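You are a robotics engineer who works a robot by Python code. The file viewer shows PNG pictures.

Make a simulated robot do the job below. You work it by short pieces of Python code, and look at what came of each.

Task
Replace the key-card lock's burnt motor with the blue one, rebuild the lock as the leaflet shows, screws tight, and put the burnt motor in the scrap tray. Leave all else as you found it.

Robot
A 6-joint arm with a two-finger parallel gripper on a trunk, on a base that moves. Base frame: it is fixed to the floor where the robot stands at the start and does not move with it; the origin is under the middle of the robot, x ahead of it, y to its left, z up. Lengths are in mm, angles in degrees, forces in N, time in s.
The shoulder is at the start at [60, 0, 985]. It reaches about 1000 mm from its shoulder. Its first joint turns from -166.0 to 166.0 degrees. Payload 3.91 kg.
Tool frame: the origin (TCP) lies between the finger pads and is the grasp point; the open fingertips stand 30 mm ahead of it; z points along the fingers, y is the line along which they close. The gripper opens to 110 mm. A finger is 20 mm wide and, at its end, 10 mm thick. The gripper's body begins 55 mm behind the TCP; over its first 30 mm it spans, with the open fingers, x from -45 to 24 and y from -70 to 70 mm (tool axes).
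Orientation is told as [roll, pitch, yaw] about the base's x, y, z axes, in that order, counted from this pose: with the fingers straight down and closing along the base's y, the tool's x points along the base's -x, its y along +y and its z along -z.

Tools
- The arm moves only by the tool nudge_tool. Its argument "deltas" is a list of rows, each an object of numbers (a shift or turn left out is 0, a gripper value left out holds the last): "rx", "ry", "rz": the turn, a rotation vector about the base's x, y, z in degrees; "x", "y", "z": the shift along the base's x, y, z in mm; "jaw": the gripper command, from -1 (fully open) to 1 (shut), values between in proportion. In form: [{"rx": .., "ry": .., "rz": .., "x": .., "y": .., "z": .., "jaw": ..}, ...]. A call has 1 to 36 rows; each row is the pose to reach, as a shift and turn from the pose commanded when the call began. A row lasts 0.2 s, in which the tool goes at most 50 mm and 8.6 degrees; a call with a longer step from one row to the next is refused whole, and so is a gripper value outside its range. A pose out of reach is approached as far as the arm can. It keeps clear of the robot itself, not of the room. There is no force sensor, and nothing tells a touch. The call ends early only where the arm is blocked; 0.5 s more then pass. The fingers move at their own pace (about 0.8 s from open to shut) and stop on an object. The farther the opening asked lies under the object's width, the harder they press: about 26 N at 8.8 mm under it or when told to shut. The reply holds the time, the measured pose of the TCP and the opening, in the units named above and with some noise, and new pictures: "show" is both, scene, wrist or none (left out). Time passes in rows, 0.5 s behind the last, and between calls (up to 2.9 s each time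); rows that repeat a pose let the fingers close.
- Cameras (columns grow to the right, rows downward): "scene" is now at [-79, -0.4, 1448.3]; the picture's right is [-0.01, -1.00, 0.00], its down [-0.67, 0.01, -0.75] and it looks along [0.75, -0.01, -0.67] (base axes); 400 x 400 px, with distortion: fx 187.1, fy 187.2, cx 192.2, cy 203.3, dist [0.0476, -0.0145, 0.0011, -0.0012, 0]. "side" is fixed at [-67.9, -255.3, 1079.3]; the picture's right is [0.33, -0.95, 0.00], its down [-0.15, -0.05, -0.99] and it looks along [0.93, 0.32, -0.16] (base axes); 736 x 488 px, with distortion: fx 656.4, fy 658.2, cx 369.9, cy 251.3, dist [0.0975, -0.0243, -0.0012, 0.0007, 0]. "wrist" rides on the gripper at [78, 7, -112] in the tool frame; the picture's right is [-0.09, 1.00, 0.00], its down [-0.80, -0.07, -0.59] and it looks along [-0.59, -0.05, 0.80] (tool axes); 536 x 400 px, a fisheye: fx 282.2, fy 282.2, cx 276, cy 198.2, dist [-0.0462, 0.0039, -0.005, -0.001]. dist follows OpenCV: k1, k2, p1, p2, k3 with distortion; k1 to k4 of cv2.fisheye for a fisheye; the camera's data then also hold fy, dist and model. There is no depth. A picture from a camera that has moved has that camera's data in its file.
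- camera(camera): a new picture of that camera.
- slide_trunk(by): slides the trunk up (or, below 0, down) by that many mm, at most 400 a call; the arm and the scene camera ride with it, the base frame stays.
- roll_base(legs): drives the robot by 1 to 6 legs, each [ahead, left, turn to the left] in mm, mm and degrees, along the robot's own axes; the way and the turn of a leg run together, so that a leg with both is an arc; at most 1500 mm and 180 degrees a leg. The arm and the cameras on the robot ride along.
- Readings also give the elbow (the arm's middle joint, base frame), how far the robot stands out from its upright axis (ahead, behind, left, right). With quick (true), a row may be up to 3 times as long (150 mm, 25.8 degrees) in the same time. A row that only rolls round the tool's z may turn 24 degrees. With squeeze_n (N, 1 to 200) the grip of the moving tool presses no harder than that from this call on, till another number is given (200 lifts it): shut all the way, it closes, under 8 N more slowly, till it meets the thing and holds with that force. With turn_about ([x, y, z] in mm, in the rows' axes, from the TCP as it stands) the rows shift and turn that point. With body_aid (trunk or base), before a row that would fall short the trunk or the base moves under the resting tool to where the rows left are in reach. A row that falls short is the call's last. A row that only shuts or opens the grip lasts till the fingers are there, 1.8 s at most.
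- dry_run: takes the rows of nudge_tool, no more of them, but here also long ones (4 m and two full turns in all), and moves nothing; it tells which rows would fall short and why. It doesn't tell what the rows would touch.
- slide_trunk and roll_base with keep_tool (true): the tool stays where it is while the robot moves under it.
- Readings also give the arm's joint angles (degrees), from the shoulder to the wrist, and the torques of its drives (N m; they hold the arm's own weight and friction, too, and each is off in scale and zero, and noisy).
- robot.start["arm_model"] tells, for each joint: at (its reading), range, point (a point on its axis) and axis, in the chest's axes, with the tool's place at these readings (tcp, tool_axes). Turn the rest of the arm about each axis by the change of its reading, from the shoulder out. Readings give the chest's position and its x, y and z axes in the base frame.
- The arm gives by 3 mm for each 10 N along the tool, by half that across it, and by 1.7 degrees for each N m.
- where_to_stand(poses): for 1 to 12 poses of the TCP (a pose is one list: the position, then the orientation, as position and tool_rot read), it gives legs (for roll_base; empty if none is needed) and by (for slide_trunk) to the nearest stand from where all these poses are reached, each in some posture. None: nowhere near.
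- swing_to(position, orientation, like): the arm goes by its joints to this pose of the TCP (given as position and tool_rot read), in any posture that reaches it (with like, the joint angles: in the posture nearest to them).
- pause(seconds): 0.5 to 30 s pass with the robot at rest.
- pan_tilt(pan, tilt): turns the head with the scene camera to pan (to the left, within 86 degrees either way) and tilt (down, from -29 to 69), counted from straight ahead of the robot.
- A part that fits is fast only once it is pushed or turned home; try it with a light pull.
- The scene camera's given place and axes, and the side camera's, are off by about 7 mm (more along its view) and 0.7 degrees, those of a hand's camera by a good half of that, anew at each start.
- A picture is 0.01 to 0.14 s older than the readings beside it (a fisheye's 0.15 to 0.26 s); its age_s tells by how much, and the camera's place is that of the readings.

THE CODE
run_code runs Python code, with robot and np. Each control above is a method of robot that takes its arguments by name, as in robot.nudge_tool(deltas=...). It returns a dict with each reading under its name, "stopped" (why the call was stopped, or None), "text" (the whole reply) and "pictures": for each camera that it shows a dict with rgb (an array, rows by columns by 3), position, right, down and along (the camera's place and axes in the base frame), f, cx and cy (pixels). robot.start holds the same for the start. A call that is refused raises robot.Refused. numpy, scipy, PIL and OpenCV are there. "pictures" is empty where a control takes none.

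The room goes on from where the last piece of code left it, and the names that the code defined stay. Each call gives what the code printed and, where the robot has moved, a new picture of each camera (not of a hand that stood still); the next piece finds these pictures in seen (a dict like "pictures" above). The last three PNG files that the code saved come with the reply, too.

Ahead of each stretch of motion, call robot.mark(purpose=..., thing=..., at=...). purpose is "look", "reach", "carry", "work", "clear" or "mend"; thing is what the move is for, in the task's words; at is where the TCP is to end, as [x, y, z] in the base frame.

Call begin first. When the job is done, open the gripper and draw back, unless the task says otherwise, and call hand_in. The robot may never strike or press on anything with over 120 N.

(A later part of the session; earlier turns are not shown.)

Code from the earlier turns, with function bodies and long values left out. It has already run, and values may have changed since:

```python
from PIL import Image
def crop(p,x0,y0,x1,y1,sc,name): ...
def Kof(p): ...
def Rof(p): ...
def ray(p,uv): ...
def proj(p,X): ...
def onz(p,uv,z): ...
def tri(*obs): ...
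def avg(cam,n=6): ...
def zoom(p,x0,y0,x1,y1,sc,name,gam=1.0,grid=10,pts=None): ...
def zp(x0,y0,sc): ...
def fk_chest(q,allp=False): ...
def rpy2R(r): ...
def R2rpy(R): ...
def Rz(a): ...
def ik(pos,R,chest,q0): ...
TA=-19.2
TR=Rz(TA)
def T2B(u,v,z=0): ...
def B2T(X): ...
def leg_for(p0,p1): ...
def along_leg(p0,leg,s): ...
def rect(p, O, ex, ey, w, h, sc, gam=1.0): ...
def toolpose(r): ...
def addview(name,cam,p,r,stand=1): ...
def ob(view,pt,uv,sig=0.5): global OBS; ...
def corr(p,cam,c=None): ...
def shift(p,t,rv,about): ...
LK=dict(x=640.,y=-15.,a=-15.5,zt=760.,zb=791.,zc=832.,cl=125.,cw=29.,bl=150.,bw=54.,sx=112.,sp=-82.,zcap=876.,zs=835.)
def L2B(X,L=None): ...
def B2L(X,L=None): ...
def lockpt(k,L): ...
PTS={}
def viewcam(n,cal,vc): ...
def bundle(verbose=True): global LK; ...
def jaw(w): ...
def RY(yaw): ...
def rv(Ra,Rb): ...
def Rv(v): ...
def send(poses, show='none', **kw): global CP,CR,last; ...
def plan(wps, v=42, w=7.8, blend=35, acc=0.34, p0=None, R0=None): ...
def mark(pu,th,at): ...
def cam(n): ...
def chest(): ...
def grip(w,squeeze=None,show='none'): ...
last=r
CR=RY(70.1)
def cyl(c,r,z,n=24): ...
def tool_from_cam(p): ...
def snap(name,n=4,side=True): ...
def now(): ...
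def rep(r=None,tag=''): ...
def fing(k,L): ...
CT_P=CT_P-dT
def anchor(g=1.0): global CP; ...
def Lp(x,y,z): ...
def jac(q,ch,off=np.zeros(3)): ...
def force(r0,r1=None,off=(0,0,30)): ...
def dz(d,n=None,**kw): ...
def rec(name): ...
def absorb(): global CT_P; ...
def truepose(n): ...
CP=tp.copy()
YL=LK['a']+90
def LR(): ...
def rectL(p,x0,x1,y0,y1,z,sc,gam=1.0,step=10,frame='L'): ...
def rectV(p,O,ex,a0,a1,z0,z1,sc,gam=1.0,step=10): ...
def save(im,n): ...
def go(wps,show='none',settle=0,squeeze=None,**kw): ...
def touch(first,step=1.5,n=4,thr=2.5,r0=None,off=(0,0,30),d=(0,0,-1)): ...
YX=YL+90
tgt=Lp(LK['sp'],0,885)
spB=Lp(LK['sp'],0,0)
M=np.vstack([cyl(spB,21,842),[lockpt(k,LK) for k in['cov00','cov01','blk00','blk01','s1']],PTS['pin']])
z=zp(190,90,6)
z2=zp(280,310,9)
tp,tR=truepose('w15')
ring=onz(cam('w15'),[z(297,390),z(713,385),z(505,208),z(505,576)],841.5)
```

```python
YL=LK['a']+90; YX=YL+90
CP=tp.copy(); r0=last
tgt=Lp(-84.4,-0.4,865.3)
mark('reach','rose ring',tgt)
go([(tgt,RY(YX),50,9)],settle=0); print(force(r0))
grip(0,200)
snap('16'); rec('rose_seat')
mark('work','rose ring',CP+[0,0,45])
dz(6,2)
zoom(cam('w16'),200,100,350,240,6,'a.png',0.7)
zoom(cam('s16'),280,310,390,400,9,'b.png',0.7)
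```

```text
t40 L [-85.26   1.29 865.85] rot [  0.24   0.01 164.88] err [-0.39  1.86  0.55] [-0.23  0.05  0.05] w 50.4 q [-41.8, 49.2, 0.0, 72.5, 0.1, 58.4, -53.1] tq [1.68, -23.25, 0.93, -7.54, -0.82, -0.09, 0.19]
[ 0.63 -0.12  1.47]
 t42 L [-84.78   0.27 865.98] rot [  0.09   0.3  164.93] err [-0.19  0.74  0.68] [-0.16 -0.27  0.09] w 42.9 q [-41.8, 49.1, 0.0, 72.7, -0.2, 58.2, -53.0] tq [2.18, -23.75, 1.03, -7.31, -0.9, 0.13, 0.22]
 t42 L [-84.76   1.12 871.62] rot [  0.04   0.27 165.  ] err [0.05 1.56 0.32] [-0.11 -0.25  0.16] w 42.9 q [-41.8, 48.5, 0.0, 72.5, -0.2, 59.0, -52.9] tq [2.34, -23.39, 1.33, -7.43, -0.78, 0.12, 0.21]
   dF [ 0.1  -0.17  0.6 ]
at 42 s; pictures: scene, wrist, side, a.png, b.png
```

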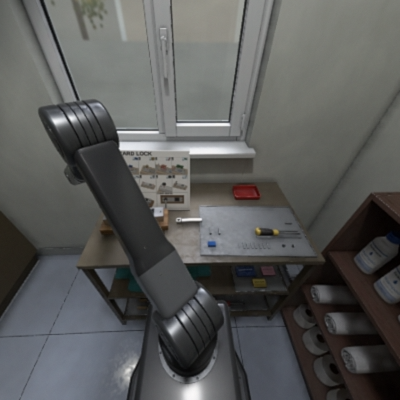

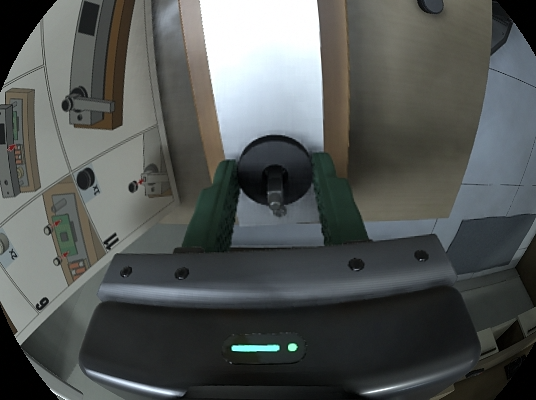

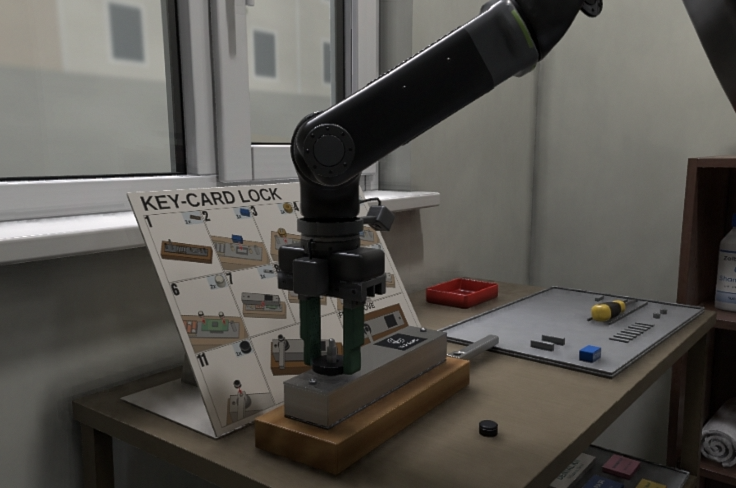

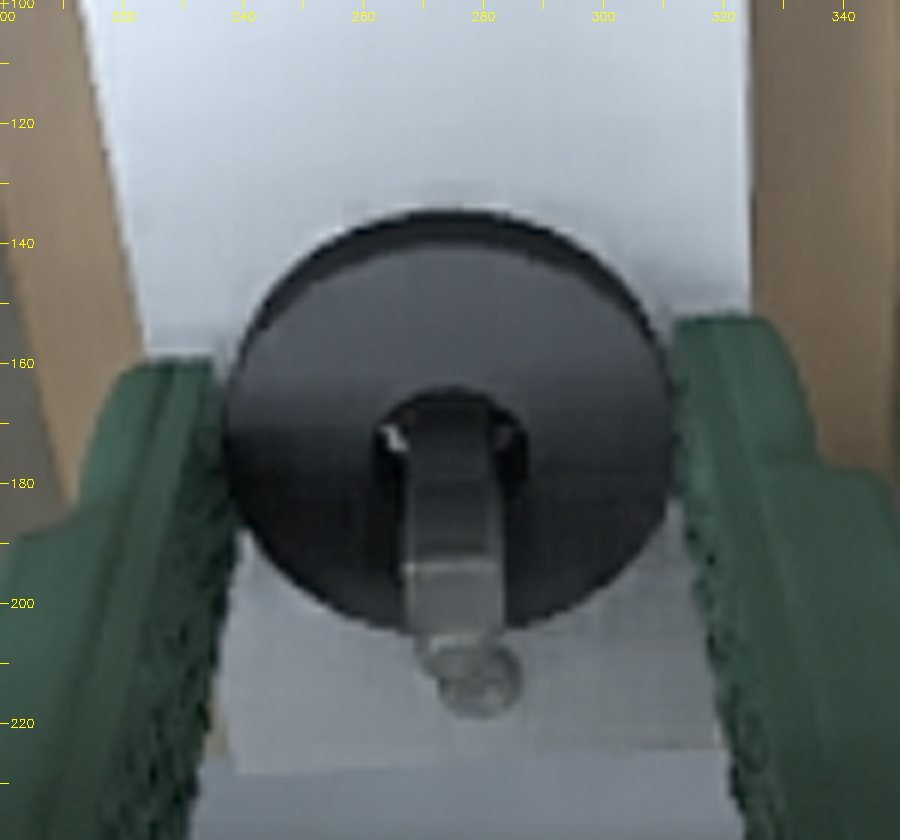

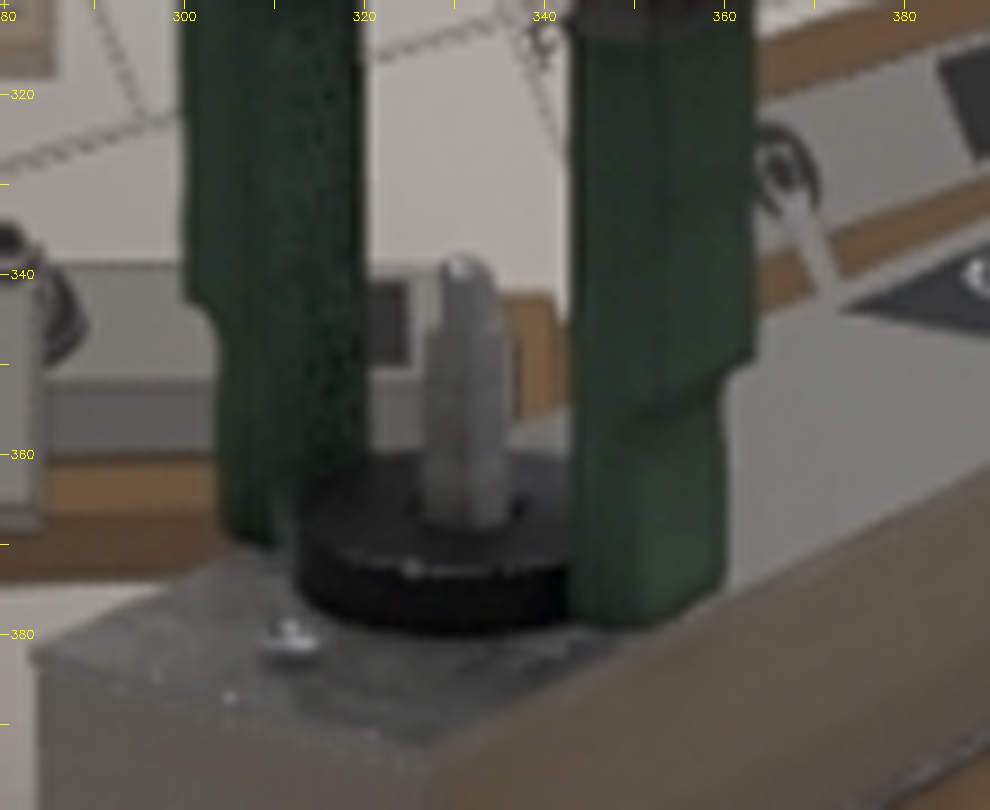

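```python
rP=Lp(-55,-125,792)
mark('carry','rose ring',rP)
go([(np.r_[CP[:2],918],CR,None,14),(np.r_[CP[:2],935],CR),(np.r_[rP[:2],900],CR),(rP+[0,0,5],CR,None,30)],blend=16,settle=1)
touch(5.0,thr=2.0); rep()
snap('17'); rec('rose_down')
```

```text
t45 L [ -55.23 -124.01  797.37] rot [  0.07   0.38 164.83] err [0.04 1.01 0.37] [-0.17 -0.35 -0.  ] w 42.9 q [-48.3, 45.8, 0.0, 97.2, -0.3, 37.2, -46.3] tq [1.85, -20.99, 0.89, -4.97, -0.54, 0.03, 0.21]
  z 792.5 cmd 792.0 F [ 0.02 -0.37  1.77]
  z 791.7 cmd 790.5 F [ 0.13 -0.26  2.08]
 t46 L [ -54.77 -124.12  791.69] rot [  0.06   0.3  164.89] err [0.45 0.79 1.19] [-0.14 -0.27  0.06] w 42.9 q [-48.3, 46.5, 0.0, 97.3, -0.3, 36.4, -46.3] tq [1.71, -20.2, 0.89, -4.48, -0.54, -0.12, 0.2]
at 46 s; pictures: scene, wrist, side
```

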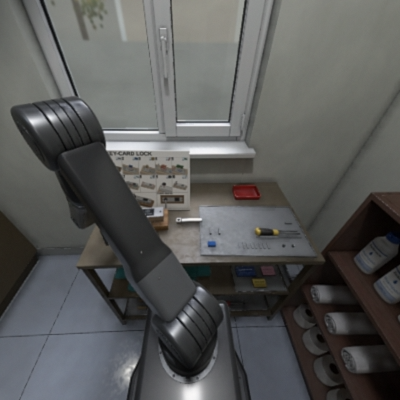

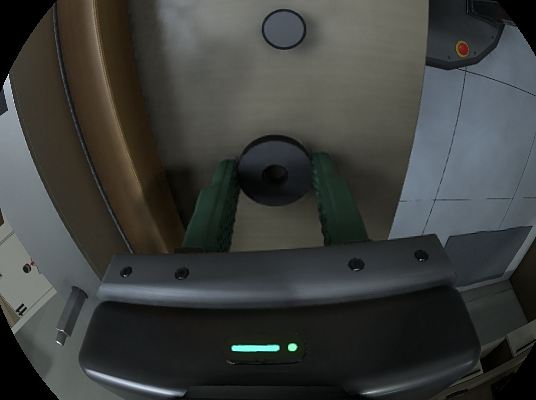

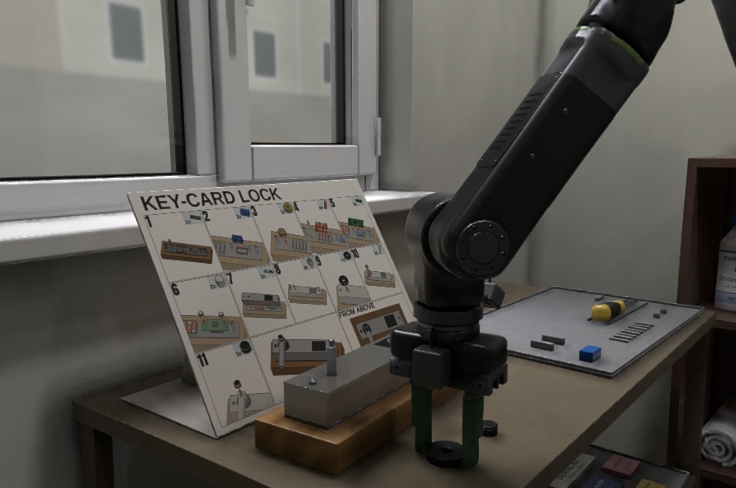

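```python
def Rtilt(yaw,el):
    # tool z points along azimuth (yaw+180), el degrees below horizontal; camera on top
    a=np.radians(yaw+180); e=np.radians(el); h=np.array([np.cos(a),np.sin(a),0]); up=np.array([0,0,1.])
    z=np.cos(e)*h-np.sin(e)*up; x=np.sin(e)*h+np.cos(e)*up
    return np.stack([x,np.cross(z,x),z],1)
print(np.abs(Rtilt(160.8,90)-RY(160.8)).max())
sdYaw=160.8-1.5
R45=Rtilt(sdYaw,45); G=T2B(775,122,780); hov=G-R45@[-3,0,23]-R45[:,2]*45+[0,0,15]
q,e_=ik(hov,R45,chest(),last['joint angles']); print(q,e_,ik(G-R45@[-3,0,23],R45,chest(),q))
pts=fk_chest(q,True)[2]@chest()[1].T+chest()[0]; print(B2T(pts))
mark('clear','rose ring',CP+[0,0,60])
grip(56)
mark('reach','screwdriver',hov)
go([(np.r_[CP[:2],885],CR,56),(T2B(560,110,900),Rtilt(sdYaw,62),48),(hov,R45,48)],blend=45,settle=2)
snap('18')
zoom(cam('w18'),150,0,420,240,4,'a.png',0.8)
zoom(cam('s18'),520,220,730,380,6,'b.png',0.8)
```

```text
1.1102230246251565e-16
[ 18.38  46.67   0.   110.38 -83.29  42.71 -33.23] 1.2815428272191869e-13 (array([ 23.79,  53.53,   0.  , 108.13, -93.47,  40.67, -26.38]), np.float64(2.1053851777260311e-13))
[[ 435.61 -279.14  804.45]
 [ 435.5  -279.09  984.45]
 [ 466.15 -190.39 1072.96]
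 [ 526.34  -15.81 1315.9 ]
 [ 526.05  -16.89 1190.33]
 [ 584.17  127.1   990.16]
 [ 633.64  125.73  940.64]]
 t47 L [ -54.64 -124.09  790.6 ] rot [  0.06  -0.15 164.92] err [0.59 0.78 0.1 ] [-0.02  0.16  0.09] w 56.0 q [-48.1, 46.4, 0.0, 97.3, 0.2, 36.1, -46.9] tq [1.95, -20.47, 0.86, -4.51, -0.6, -0.03, 0.18]
 t52 L [ 528.04 -118.58  845.65] rot [  0.35  45.08 159.47] err [-1.45 -1.7   0.45] [-0.26  0.01 -0.08] w 47.7 q [18.2, 46.3, 0.0, 111.0, -83.6, 42.9, -32.8] tq [1.62, -19.55, 1.45, -3.82, -0.26, 0.66, 0.24]
at 52 s; pictures: scene, wrist, side, a.png, b.png
```

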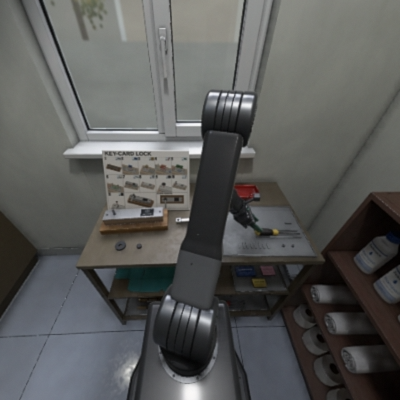

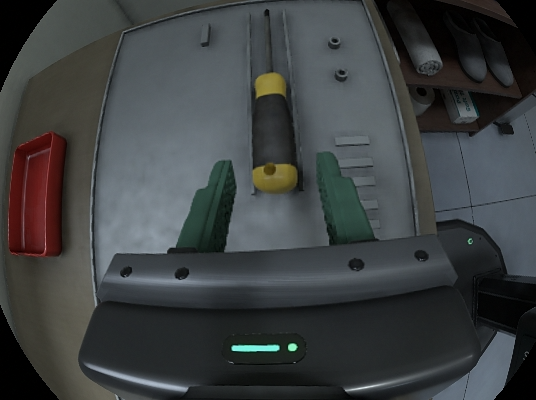

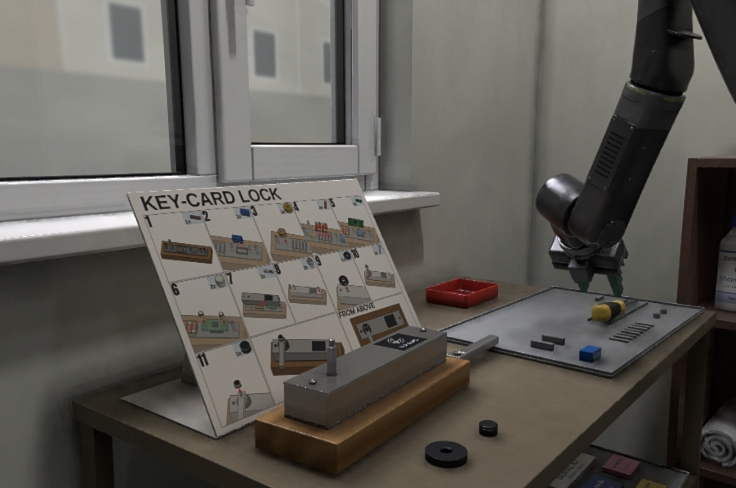

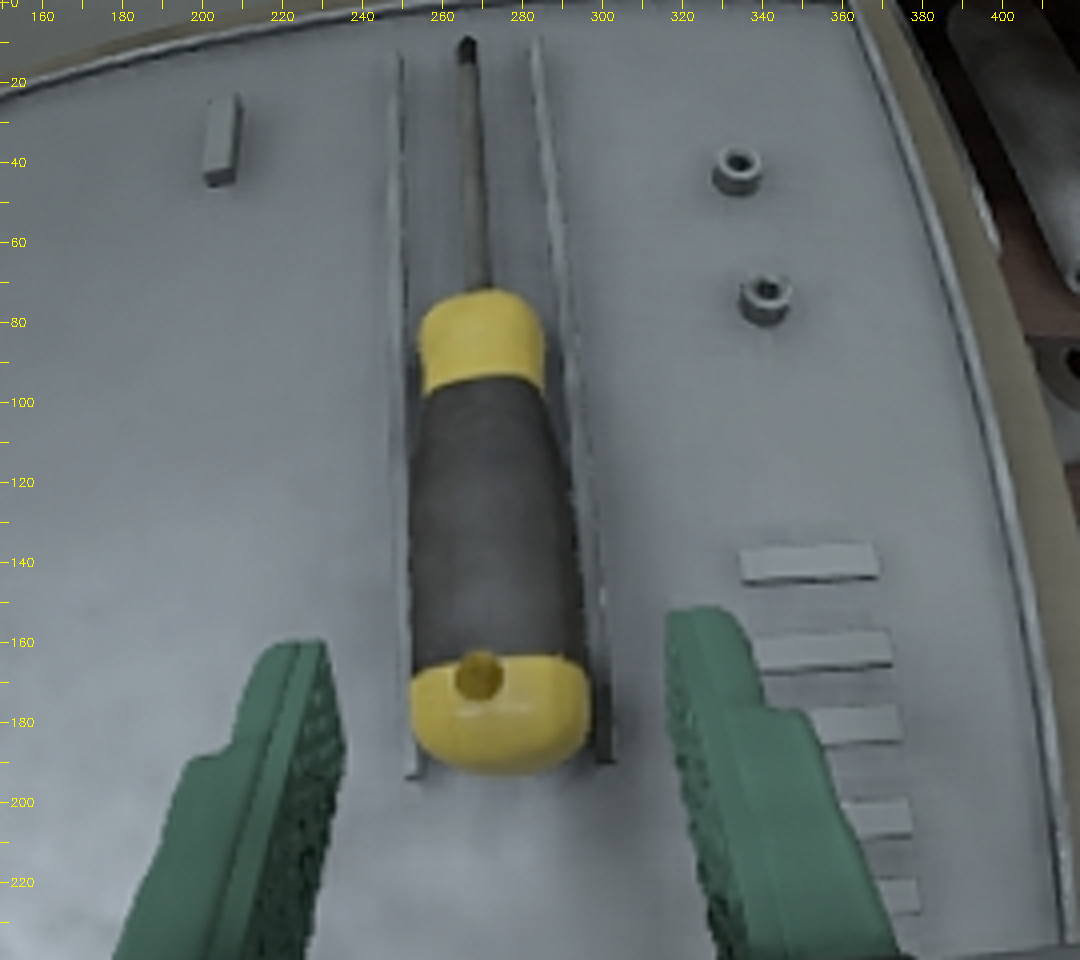

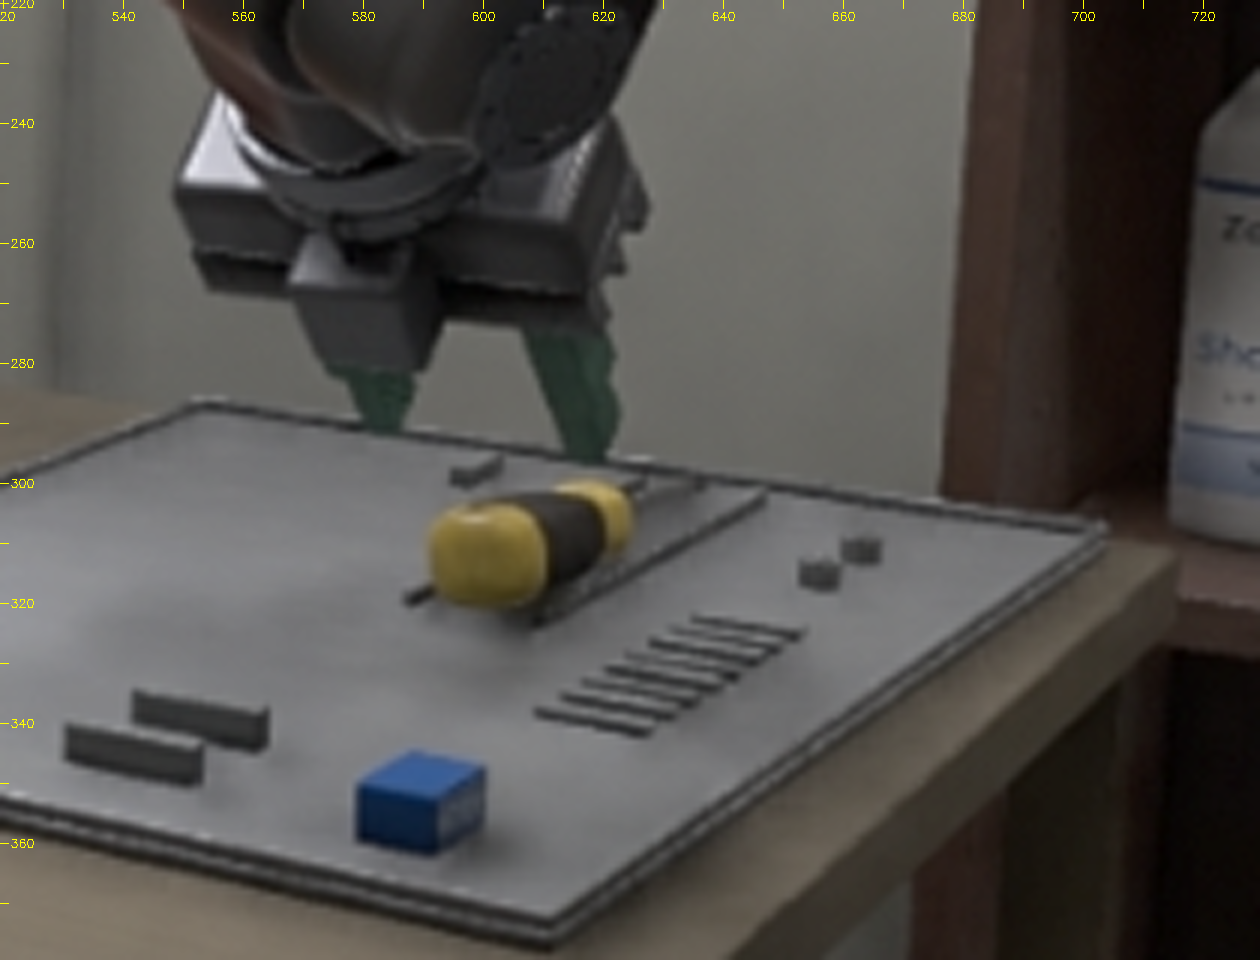

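```python
z=zp(150,0,4); z2=zp(520,220,6); wb=zp(0,20,5)
ob('w18','sockA',z(767,291),0.5); ob('s18','sockA',z2(820,565),0.5)
ob('w18','sockB',z(739,162),0.5); ob('s18','sockB',z2(862,541),0.5)
ob('w18','hole',z(479,675),0.6); ob('s18','hole',z2(478,507),0.7); ob('w1','hole',wb(84,622),0.7)
ob('w18','ribL',z(413,773),0.6); ob('s18','ribL',z2(410,596),0.6); ob('w1','ribL',wb(146,620),0.7)
ob('w18','ribR',z(606,759),0.6); ob('s18','ribR',z2(535,620),0.7); ob('w1','ribR',wb(121,537),0.7)
ob('w18','ribR2',z(536,36),0.6); ob('s18','ribR2',z2(763,493),0.6)
ob('w18','mat11',(122,31.5),0.8)
bundle(); absorb()
for k in['sockA','sockB','hole','ribL','ribR','ribR2','mat00','mat11']: print(k,B2T(PTS[k]))
save(rectL(cam('w18'),730,980,30,210,779,5,0.8,10,'T'),'a.png')
```

```text
{'side': array([-0.37, -1.61, -0.35, -0.02,  0.52,  0.03]), 'scene': array([ 4.55, -1.59, -1.75, -0.38,  0.32, -0.32]), 'wrist': array([ 0.95, -3.14, -5.11,  0.33, -0.19,  0.08]), 'st0': array([-0.25,  1.12, -0.03])}
sd wrist [0.41 0.89 1.11 0.13 0.09 0.08]
{'x': (np.float64(653.96), np.float64(0.39)), 'y': (np.float64(-18.74), np.float64(0.27)), 'a': (np.float64(-15.29), np.float64(0.09)), 'zt': (np.float64(762.0), np.float64(1.52)), 'zb': (np.float64(792.14), np.float64(1.42)), 'zc': (np.float64(832.11), np.float64(1.37)), 'cl': (np.float64(131.16), np.float64(0.37)), 'cw': (np.float64(29.62), np.float64(0.13)), 'bl': (np.float64(149.2), np.float64(0.41)), 'bw': (np.float64(54.23), np.float64(0.19)), 'sx': (np.float64(118.02), np.float64(0.35)), 'sp': (np.float64(-85.3), np.float64(0.39)), 'zcap': (np.float64(874.76), np.float64(1.37)), 'zs': (np.float64(834.1), np.float64(1.38)), 'fx': (np.float64(-0.7), np.float64(0.15)), 'fy': (np.float64(1.05), np.float64(0.16)), 'fz': (np.float64(-0.02), np.float64(1.25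)), 'tx': (np.float64(0.01), np.float64(0.33)), 'ty': (np.float64(-0.09), np.float64(0.28))}
c0 rms 0.43 [ 0.  0.  0.  0. -0.  0.] []
c1 rms 0.25 [-0. -0. -0. -0. -0.  0.] []
s1 rms 0.51 [ 0.08 -0.55 -0.25 -0.01 -0.    0.  ] [('pad11', array([-1.8, -0.6])), ('s1', array([0.4, 1.4]))]
s10 rms 0.24 [-0.05 -0.36 -1.45 -0.    0.    0.  ] []
s15 rms 0.62 [-0.08  0.39  0.09  0.    0.   -0.01] []
s18 rms 0.21 [ 0. -0. -0. -0. -0.  0.] []
s2 rms 0.38 [-0.22  0.53 -0.07 -0.    0.    0.  ] []
s3 rms 0.62 [-0.24  0.52 -0.22 -0.    0.    0.01] []
w0 rms 0.49 [ 0.02  0.1   0.1  -0.    0.02 -0.  ] [('cap', array([0.3, 1.4]))]
w1 rms 0.34 [ 0.01 -0.35 -0.36 -0.08 -0.02 -0.02] [('bb00', array([-1.3, -0.1]))]
w10 rms 0.31 [-0.6  -2.63  0.04 -0.06  0.07  0.03] []
w11 rms 0.21 [ 0.34 -0.42  3.38  0.04 -0.01  0.08] []
w12 rms 0.24 [-0.01  0.16  0.46  0.01 -0.01  0.02] []
w15 rms 0.67 [-0.48 -0.11  0.26  0.03  0.01 -0.02] [('tabFL', array([-2.3, -0.2]))]
w18 rms 0.09 [ 0.07  0.19 -0.08  0.01  0.01  0.  ] []
w2 rms 0.46 [-0.34  0.7  -2.45 -0.   -0.03  0.  ] []
w3 rms 0.25 [ 0.15  0.46 -0.33 -0.01 -0.02  0.06] []
w4 rms 0.26 [ 0.66  0.08  0.01  0.02 -0.04 -0.01] []
sockA [849.93  54.78 771.79]
sockB [891.06  53.29 771.48]
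hole [758.36 125.67 796.56]
ribL [747.61 141.84 769.11]
ribR [746.62 104.15 768.38]
ribR2 [947.12  97.44 769.41]
mat00 [491.38  17.31 767.88]
mat11 [975.82 300.79 768.25]
at 52 s; pictures: a.png
```

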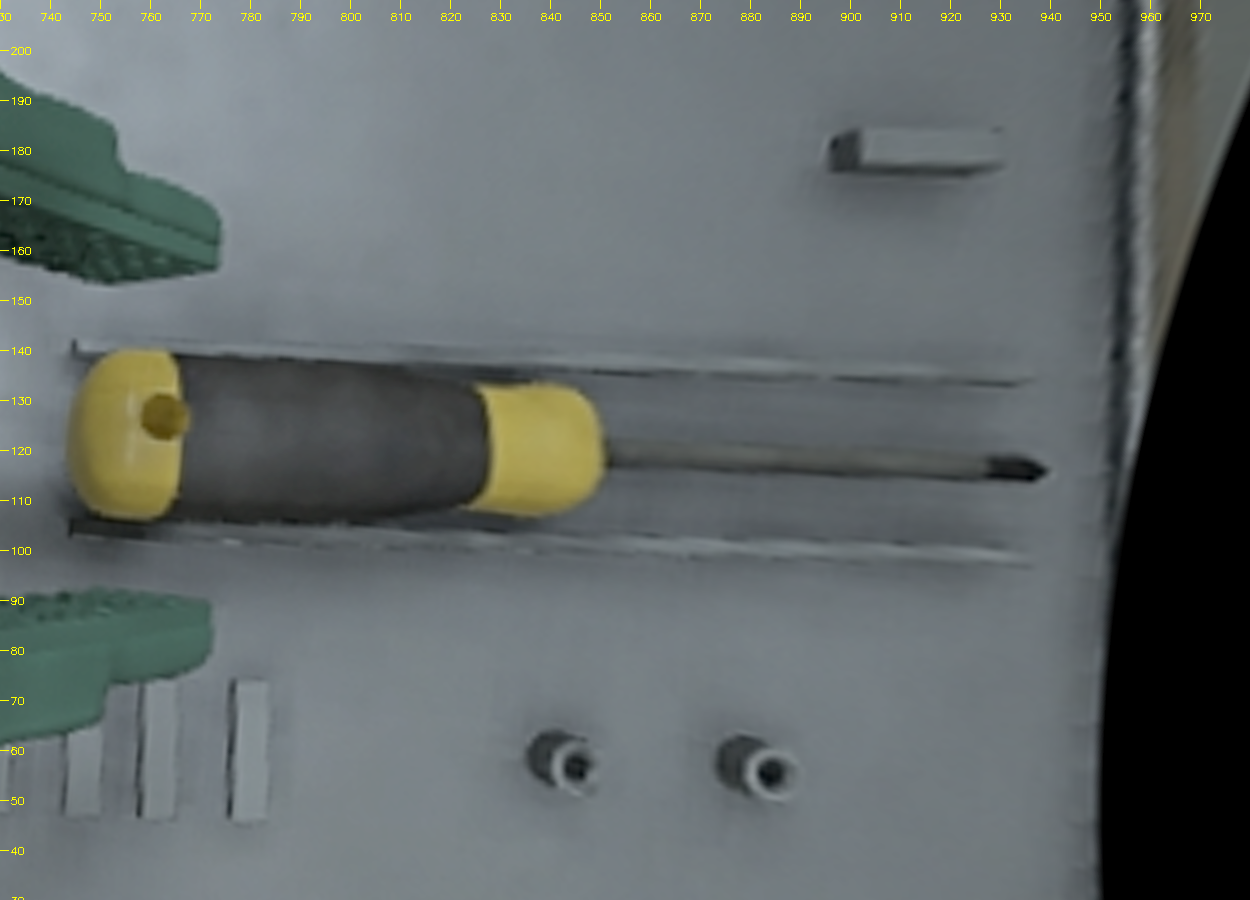

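```python
YL=LK['a']+90; YX=YL+90
sdYaw=180+TA-2.2
R58=Rtilt(sdYaw,58); G=T2B(770,122.8,780.3); sdP=G-R58@[-0.6,0,24.1]
print(B2T(sdP),B2T(sdP+R58@[-10,0,30]))
anchor(); r0=last
mark('reach','screwdriver',sdP)
go([(sdP-R58[:,2]*28,R58,46,25),(sdP+[0,0,2],R58,46,12)],blend=12,settle=2)
snap('19')
p,R=now()
axis=[T2B(u,123.3-(u-755)*7.1/183,780.3) for u in range(744,940,10)]
zoom(cam('w19'),190,0,370,240,4,'a.png',0.8,pts=proj(cam('w19'),axis))
zoom(cam('s19'),560,260,660,340,10,'b.png',0.8)
print(B2T(p),B2T(p+R@[-10,0,30]),B2T(p+R@[-0.6,0,24.1]))
```

```text
[757.75 123.27 801.06] [765.16 122.99 770.32]
 t54 L [ 558.11 -115.55  803.42] rot [ -0.03  32.18 158.44] err [0.72 1.42 0.37] [-0.04 -0.18 -0.14] w 46.2 q [24.3, 50.0, 0.0, 105.2, -71.2, 31.3, -47.9] tq [2.03, -20.36, 1.33, -4.28, -0.42, 0.3, 0.15]
[757.96 124.84 803.42] [765.47 124.55 772.71] [770.27 124.35 782.71]
at 54 s; pictures: scene, wrist, side, a.png, b.png
```

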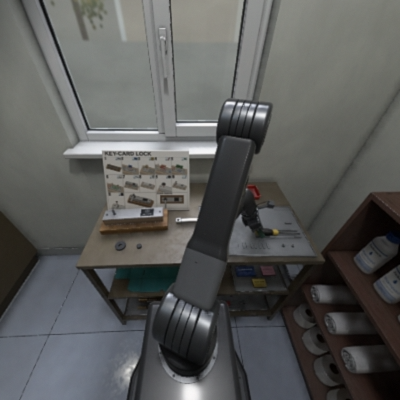

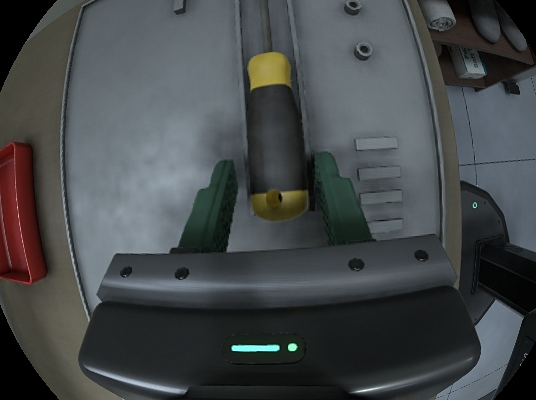

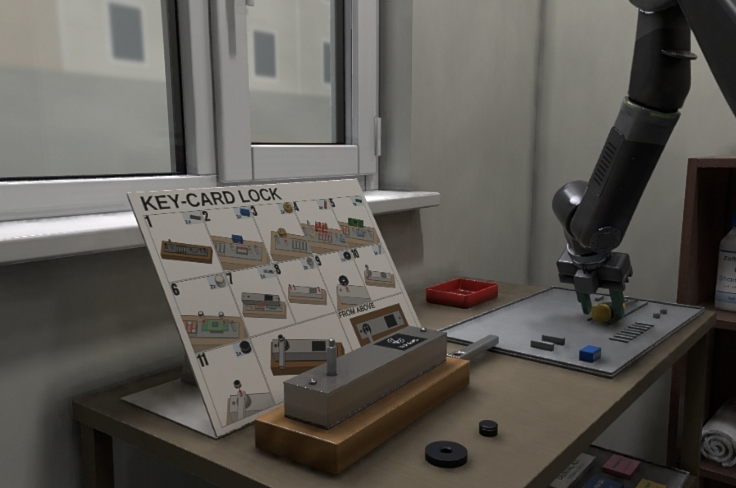

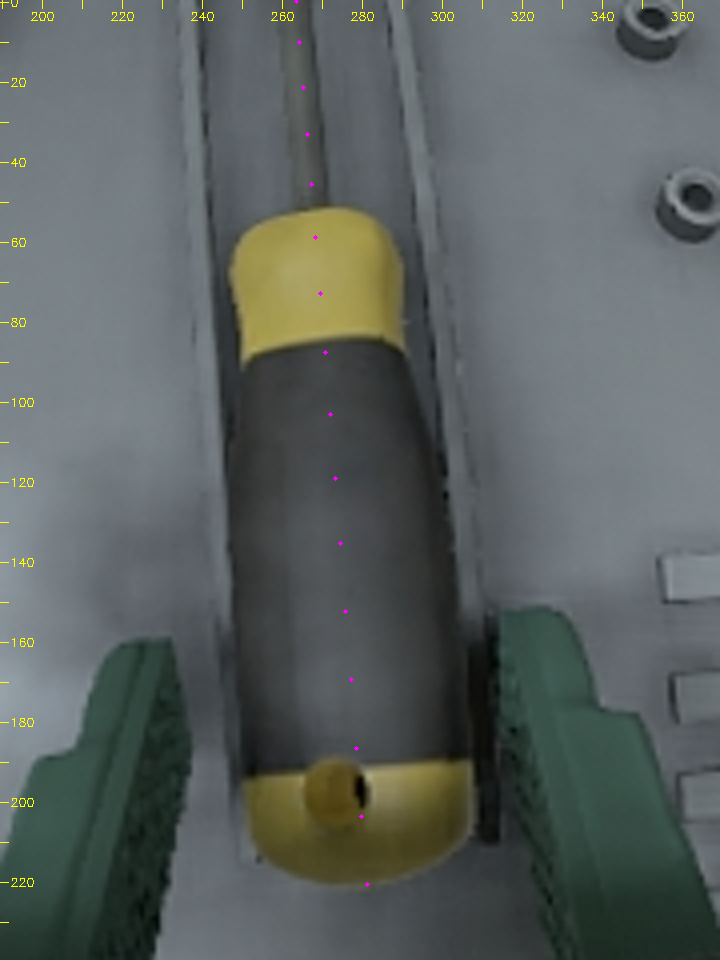

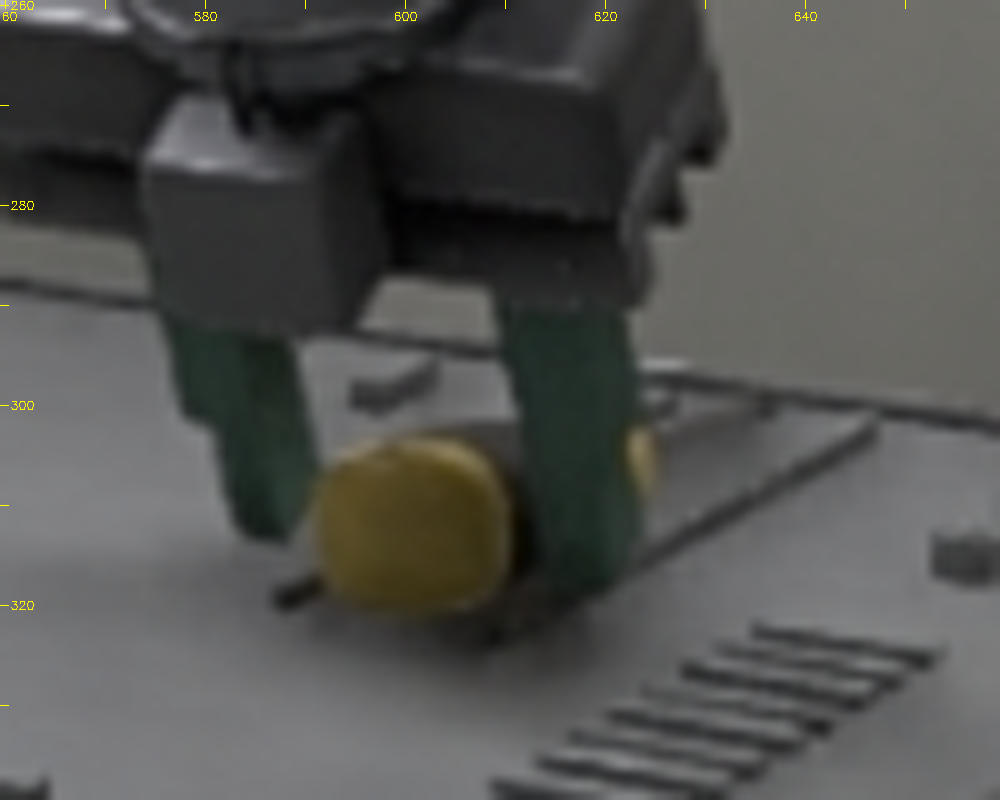

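```python
r0=last; P=CP+TR@[0,-1.4,-2.3]
send([(P,CR,42),(P,CR,42)]); print(force(r0))
grip(0,200); 
snap('20'); rec('sd_pick')
mark('carry','screwdriver',CP+[0,0,50])
r0=last
go([(CP+[0,0,45],CR,None,20)],settle=1); print(force(r0))
snap('21')
Image.fromarray(np.hstack([zoom(cam(n),210,0,340,240,4,'a.png',0.8) for n in['w20','w21']])).save('a.png')
zoom(cam('s21'),560,240,680,340,8,'b.png',0.8)
```

```text
[ 1.28  0.39 -1.27]
 t56 L [ 559.18 -115.67  801.4 ] rot [  0.5   31.95 158.7 ] err [2.18 2.35 0.64] [-0.38  0.2  -0.17] w 41.7 q [24.2, 50.2, 0.0, 105.0, -70.3, 31.4, -48.9] tq [1.72, -20.83, 0.93, -5.2, -0.72, 0.1, 0.22]
 t57 L [ 558.17 -113.59  845.38] rot [ -0.12  31.83 158.48] err [ 1.75  4.62 -0.38] [ 0.16  0.12 -0.06] w 32.8 q [23.1, 44.6, 0.0, 104.5, -61.4, 33.9, -58.2] tq [1.44, -19.8, 1.04, -4.79, -0.6, 0.41, 0.26]
[0.52 0.74 1.01]
at 57 s; pictures: scene, wrist, side, a.png, b.png
```

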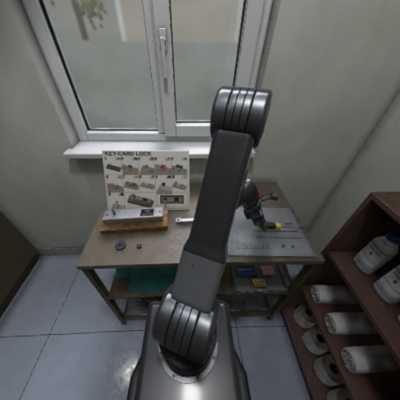

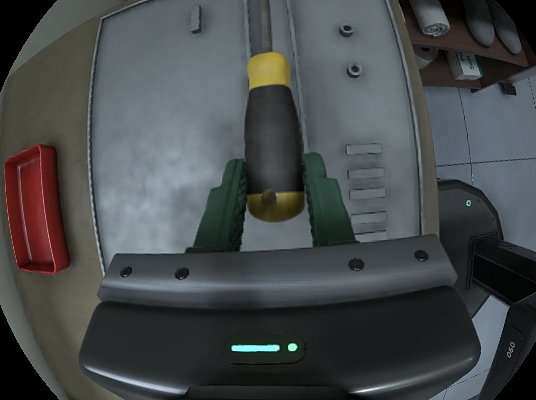

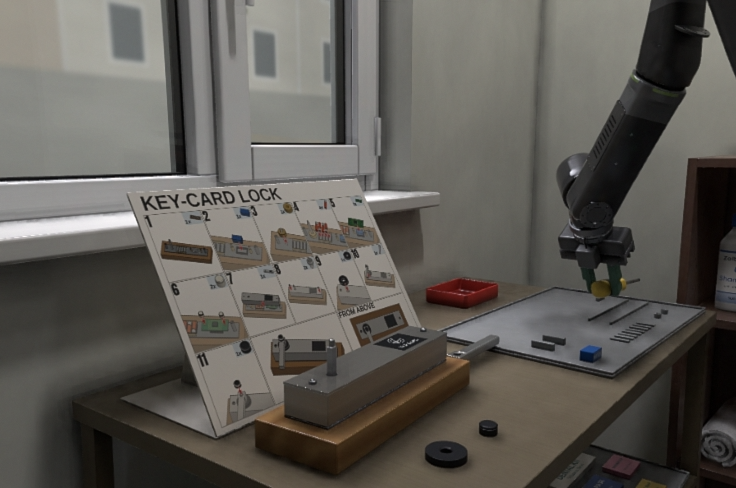

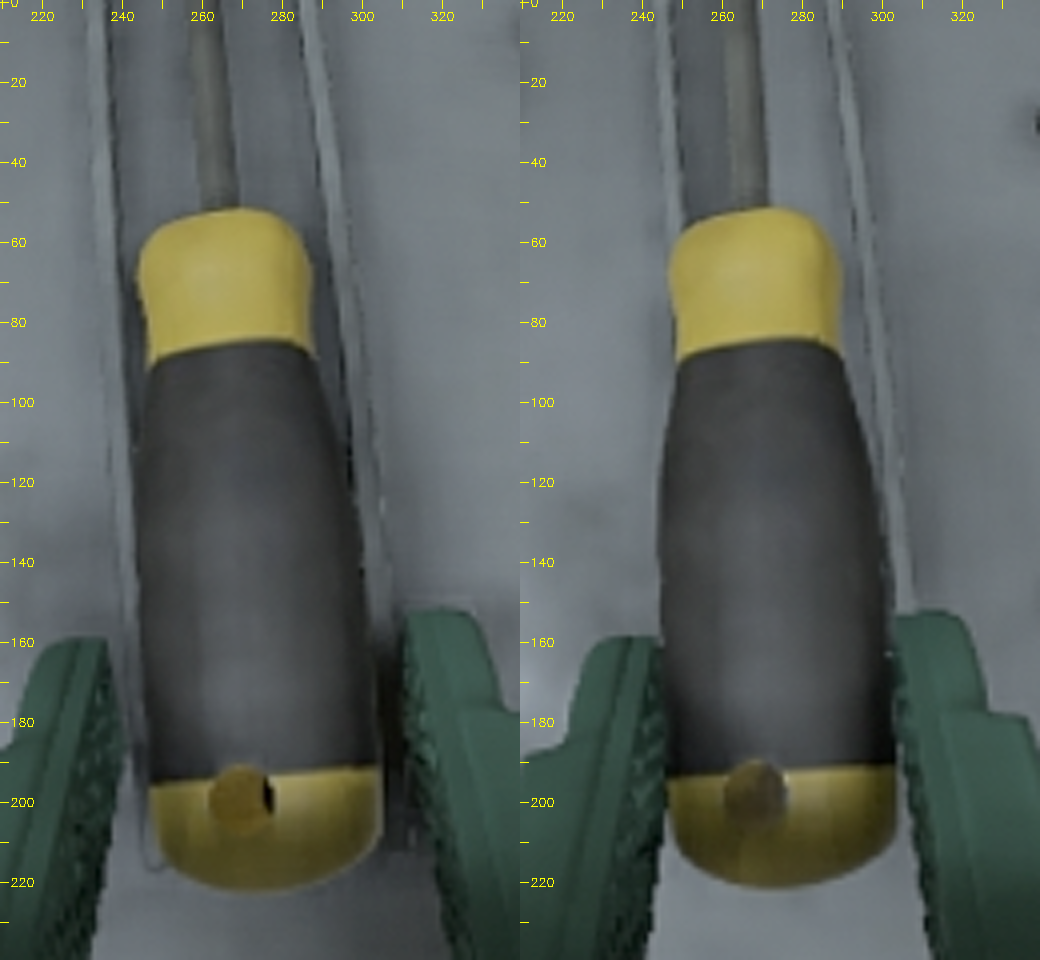

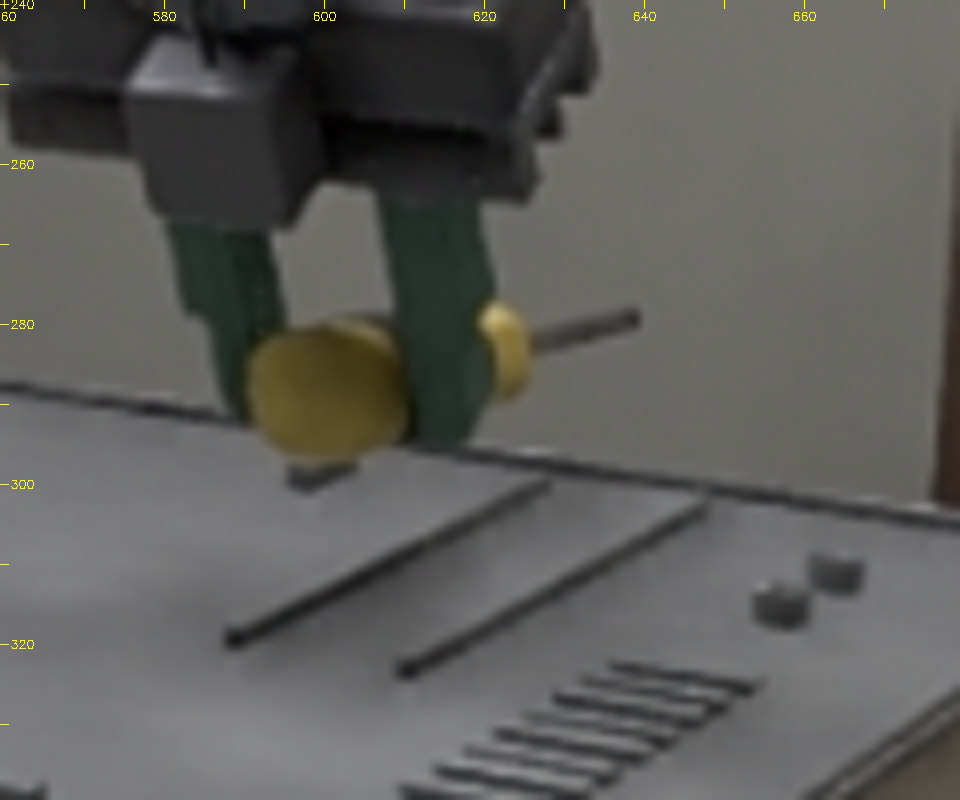

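```python
def grip(w,squeeze=None,show='none',expect=None):
    k={} if squeeze is None else dict(squeeze_n=squeeze)
    global last
    r=robot.nudge_tool(deltas=[dict(jaw=jaw(w))],show=show,**k); last=r
    tw=expect if expect is not None else w
    for i in range(3):
        if abs(last['width']-tw)<2.2: break
        w0_=last['width']; last=robot.nudge_tool(deltas=[dict(jaw=jaw(w))]*2,show=show)
        if abs(last['width']-w0_)<0.3: break
    rep(); return last
sdG=np.array([-0.6,0,24.1]); sdL=168.
def sdtip(beta): return sdG+sdL*np.array([np.sin(np.radians(beta)),0,np.cos(np.radians(beta))])
pvYaw=sdYaw-180; Rpv=RY(pvYaw)
tip0=T2B(594,141,773); P0=tip0-Rpv@sdtip(58); print(B2T(P0),ik(P0,Rpv,chest(),last['joint angles']))
mark('carry','screwdriver',P0)
go([(T2B(760,130,935),Rtilt(sdYaw-35,82)),(T2B(750,138,945),RY(sdYaw-110)),(P0+[0,0,30],Rpv),(P0,Rpv,None,15)],blend=30,settle=2)
snap('22')
p,R=now()
zoom(cam('w22'),170,0,380,240,4,'a.png',0.8,pts=proj(cam('w22'),[p+R@sdtip(58)]))
zoom(cam('s22'),500,260,640,370,8,'b.png',0.8,pts=proj(cam('s22'),[p+R@sdtip(58)]))
```

```text
[735.77 135.55 886.13] (array([27.73, 40.78,  0.  , 85.2 , -0.07, 53.98, 63.8 ]), np.float64(1.6812004456016587e-13))
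 t63 L [ 538.44 -101.44  886.81] rot [ -0.08   0.3  -21.29] err [2.18 1.39 0.68] [0.03 0.31 0.11] w 32.7 q [27.9, 41.0, 0.0, 84.3, 0.1, 54.8, 63.5] tq [0.61, -20.69, 0.78, -6.23, -0.45, -0.05, 0.26]
at 63 s; pictures: scene, wrist, side, a.png, b.png
```

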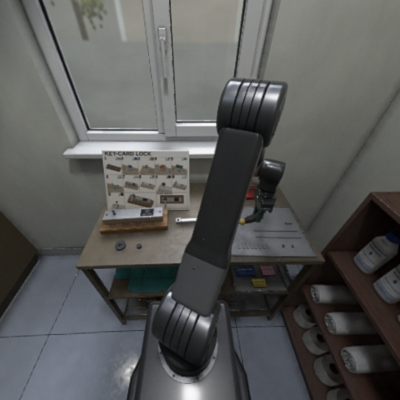

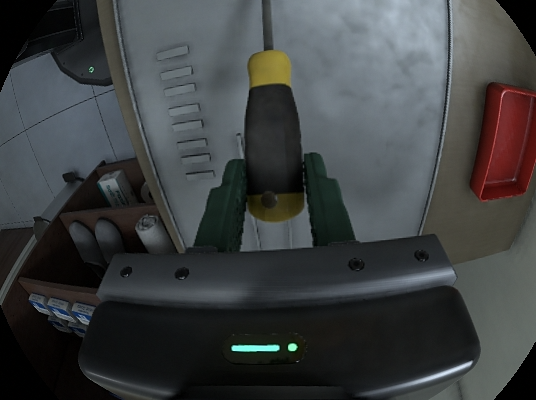

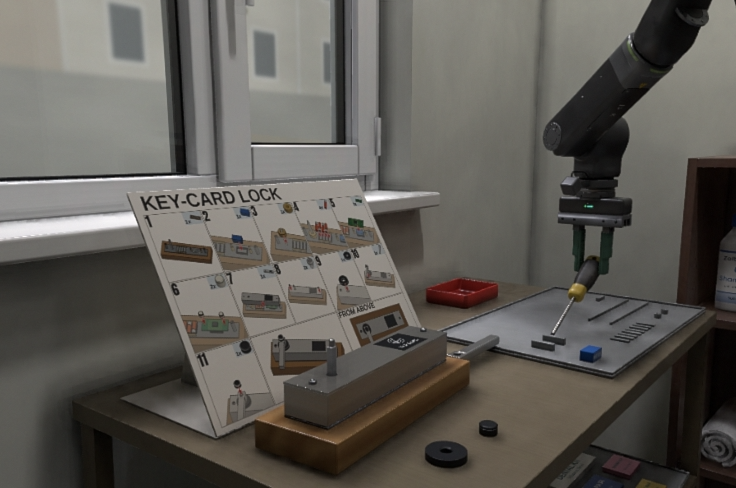

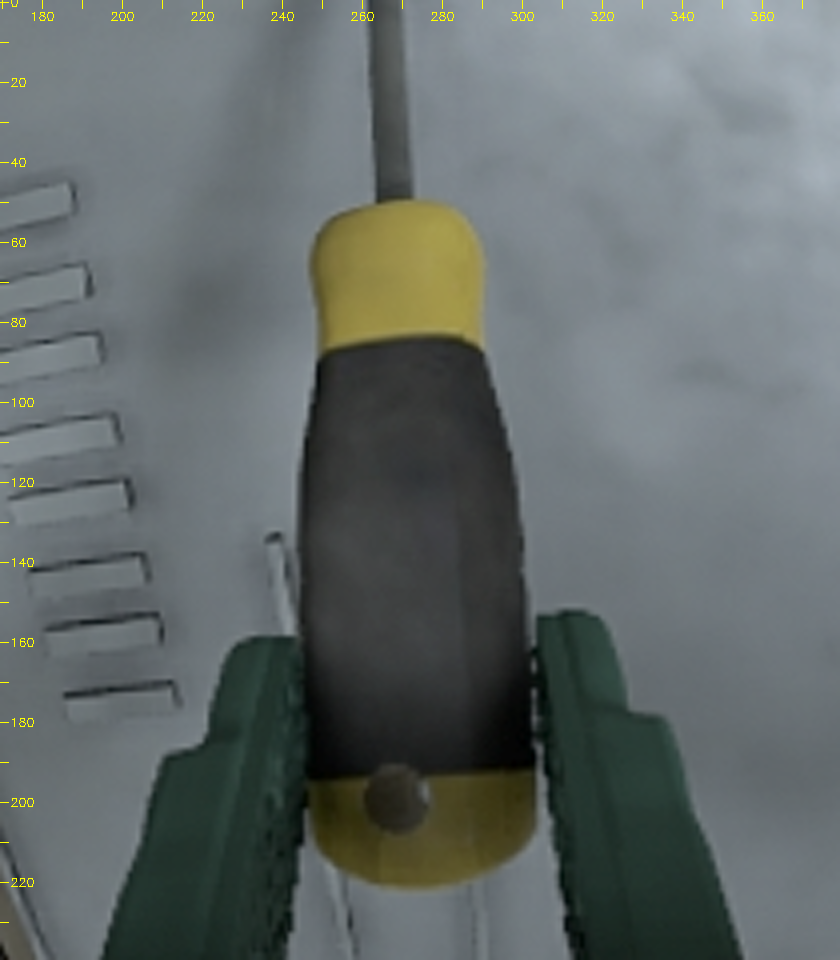

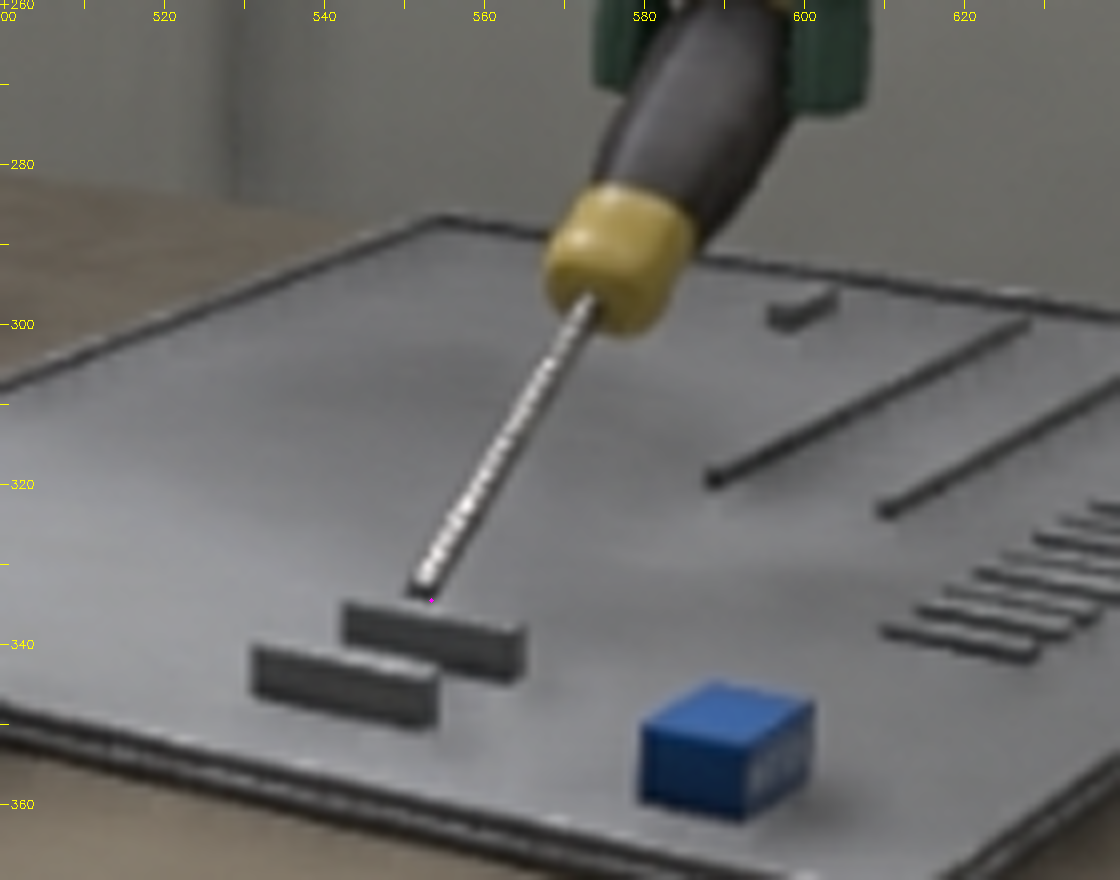

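```python
anchor()
def pivot_pose(beta,u=None,zt=769.):
    u=586.0+2.0*(1-beta/58) if u is None else u
    return T2B(u,141,zt)-Rpv@sdtip(beta)
wps=[(pivot_pose(58),Rpv,None,8)]+[(pivot_pose(b),Rpv,None,14) for b in np.linspace(54,14,11)]
mark('work','screwdriver',wps[-1][0]); r0=last
go(wps,blend=3,settle=2,squeeze=12); print(force(r0))
snap('23')
p,R=now()
zoom(cam('w23'),190,0,360,240,4,'a.png',0.8,pts=proj(cam('w23'),[p+R@sdtip(14)]))
zoom(cam('s23'),500,220,620,360,7,'b.png',0.8,pts=proj(cam('s23'),[p+R@sdtip(14)]))
```

```text
t67 L [427.7  -91.11 958.28] rot [  0.25  -0.3  -21.47] err [-0.99  1.27  2.17] [ 0.13 -0.37 -0.07] w 31.7 q [15.5, 29.0, 0.0, 90.5, -0.3, 60.2, 76.3] tq [1.54, -14.58, 1.08, -6.11, -0.23, 0.42, 0.14]
[-2.09  0.32 10.27]
at 67 s; pictures: scene, wrist, side, a.png, b.png
```

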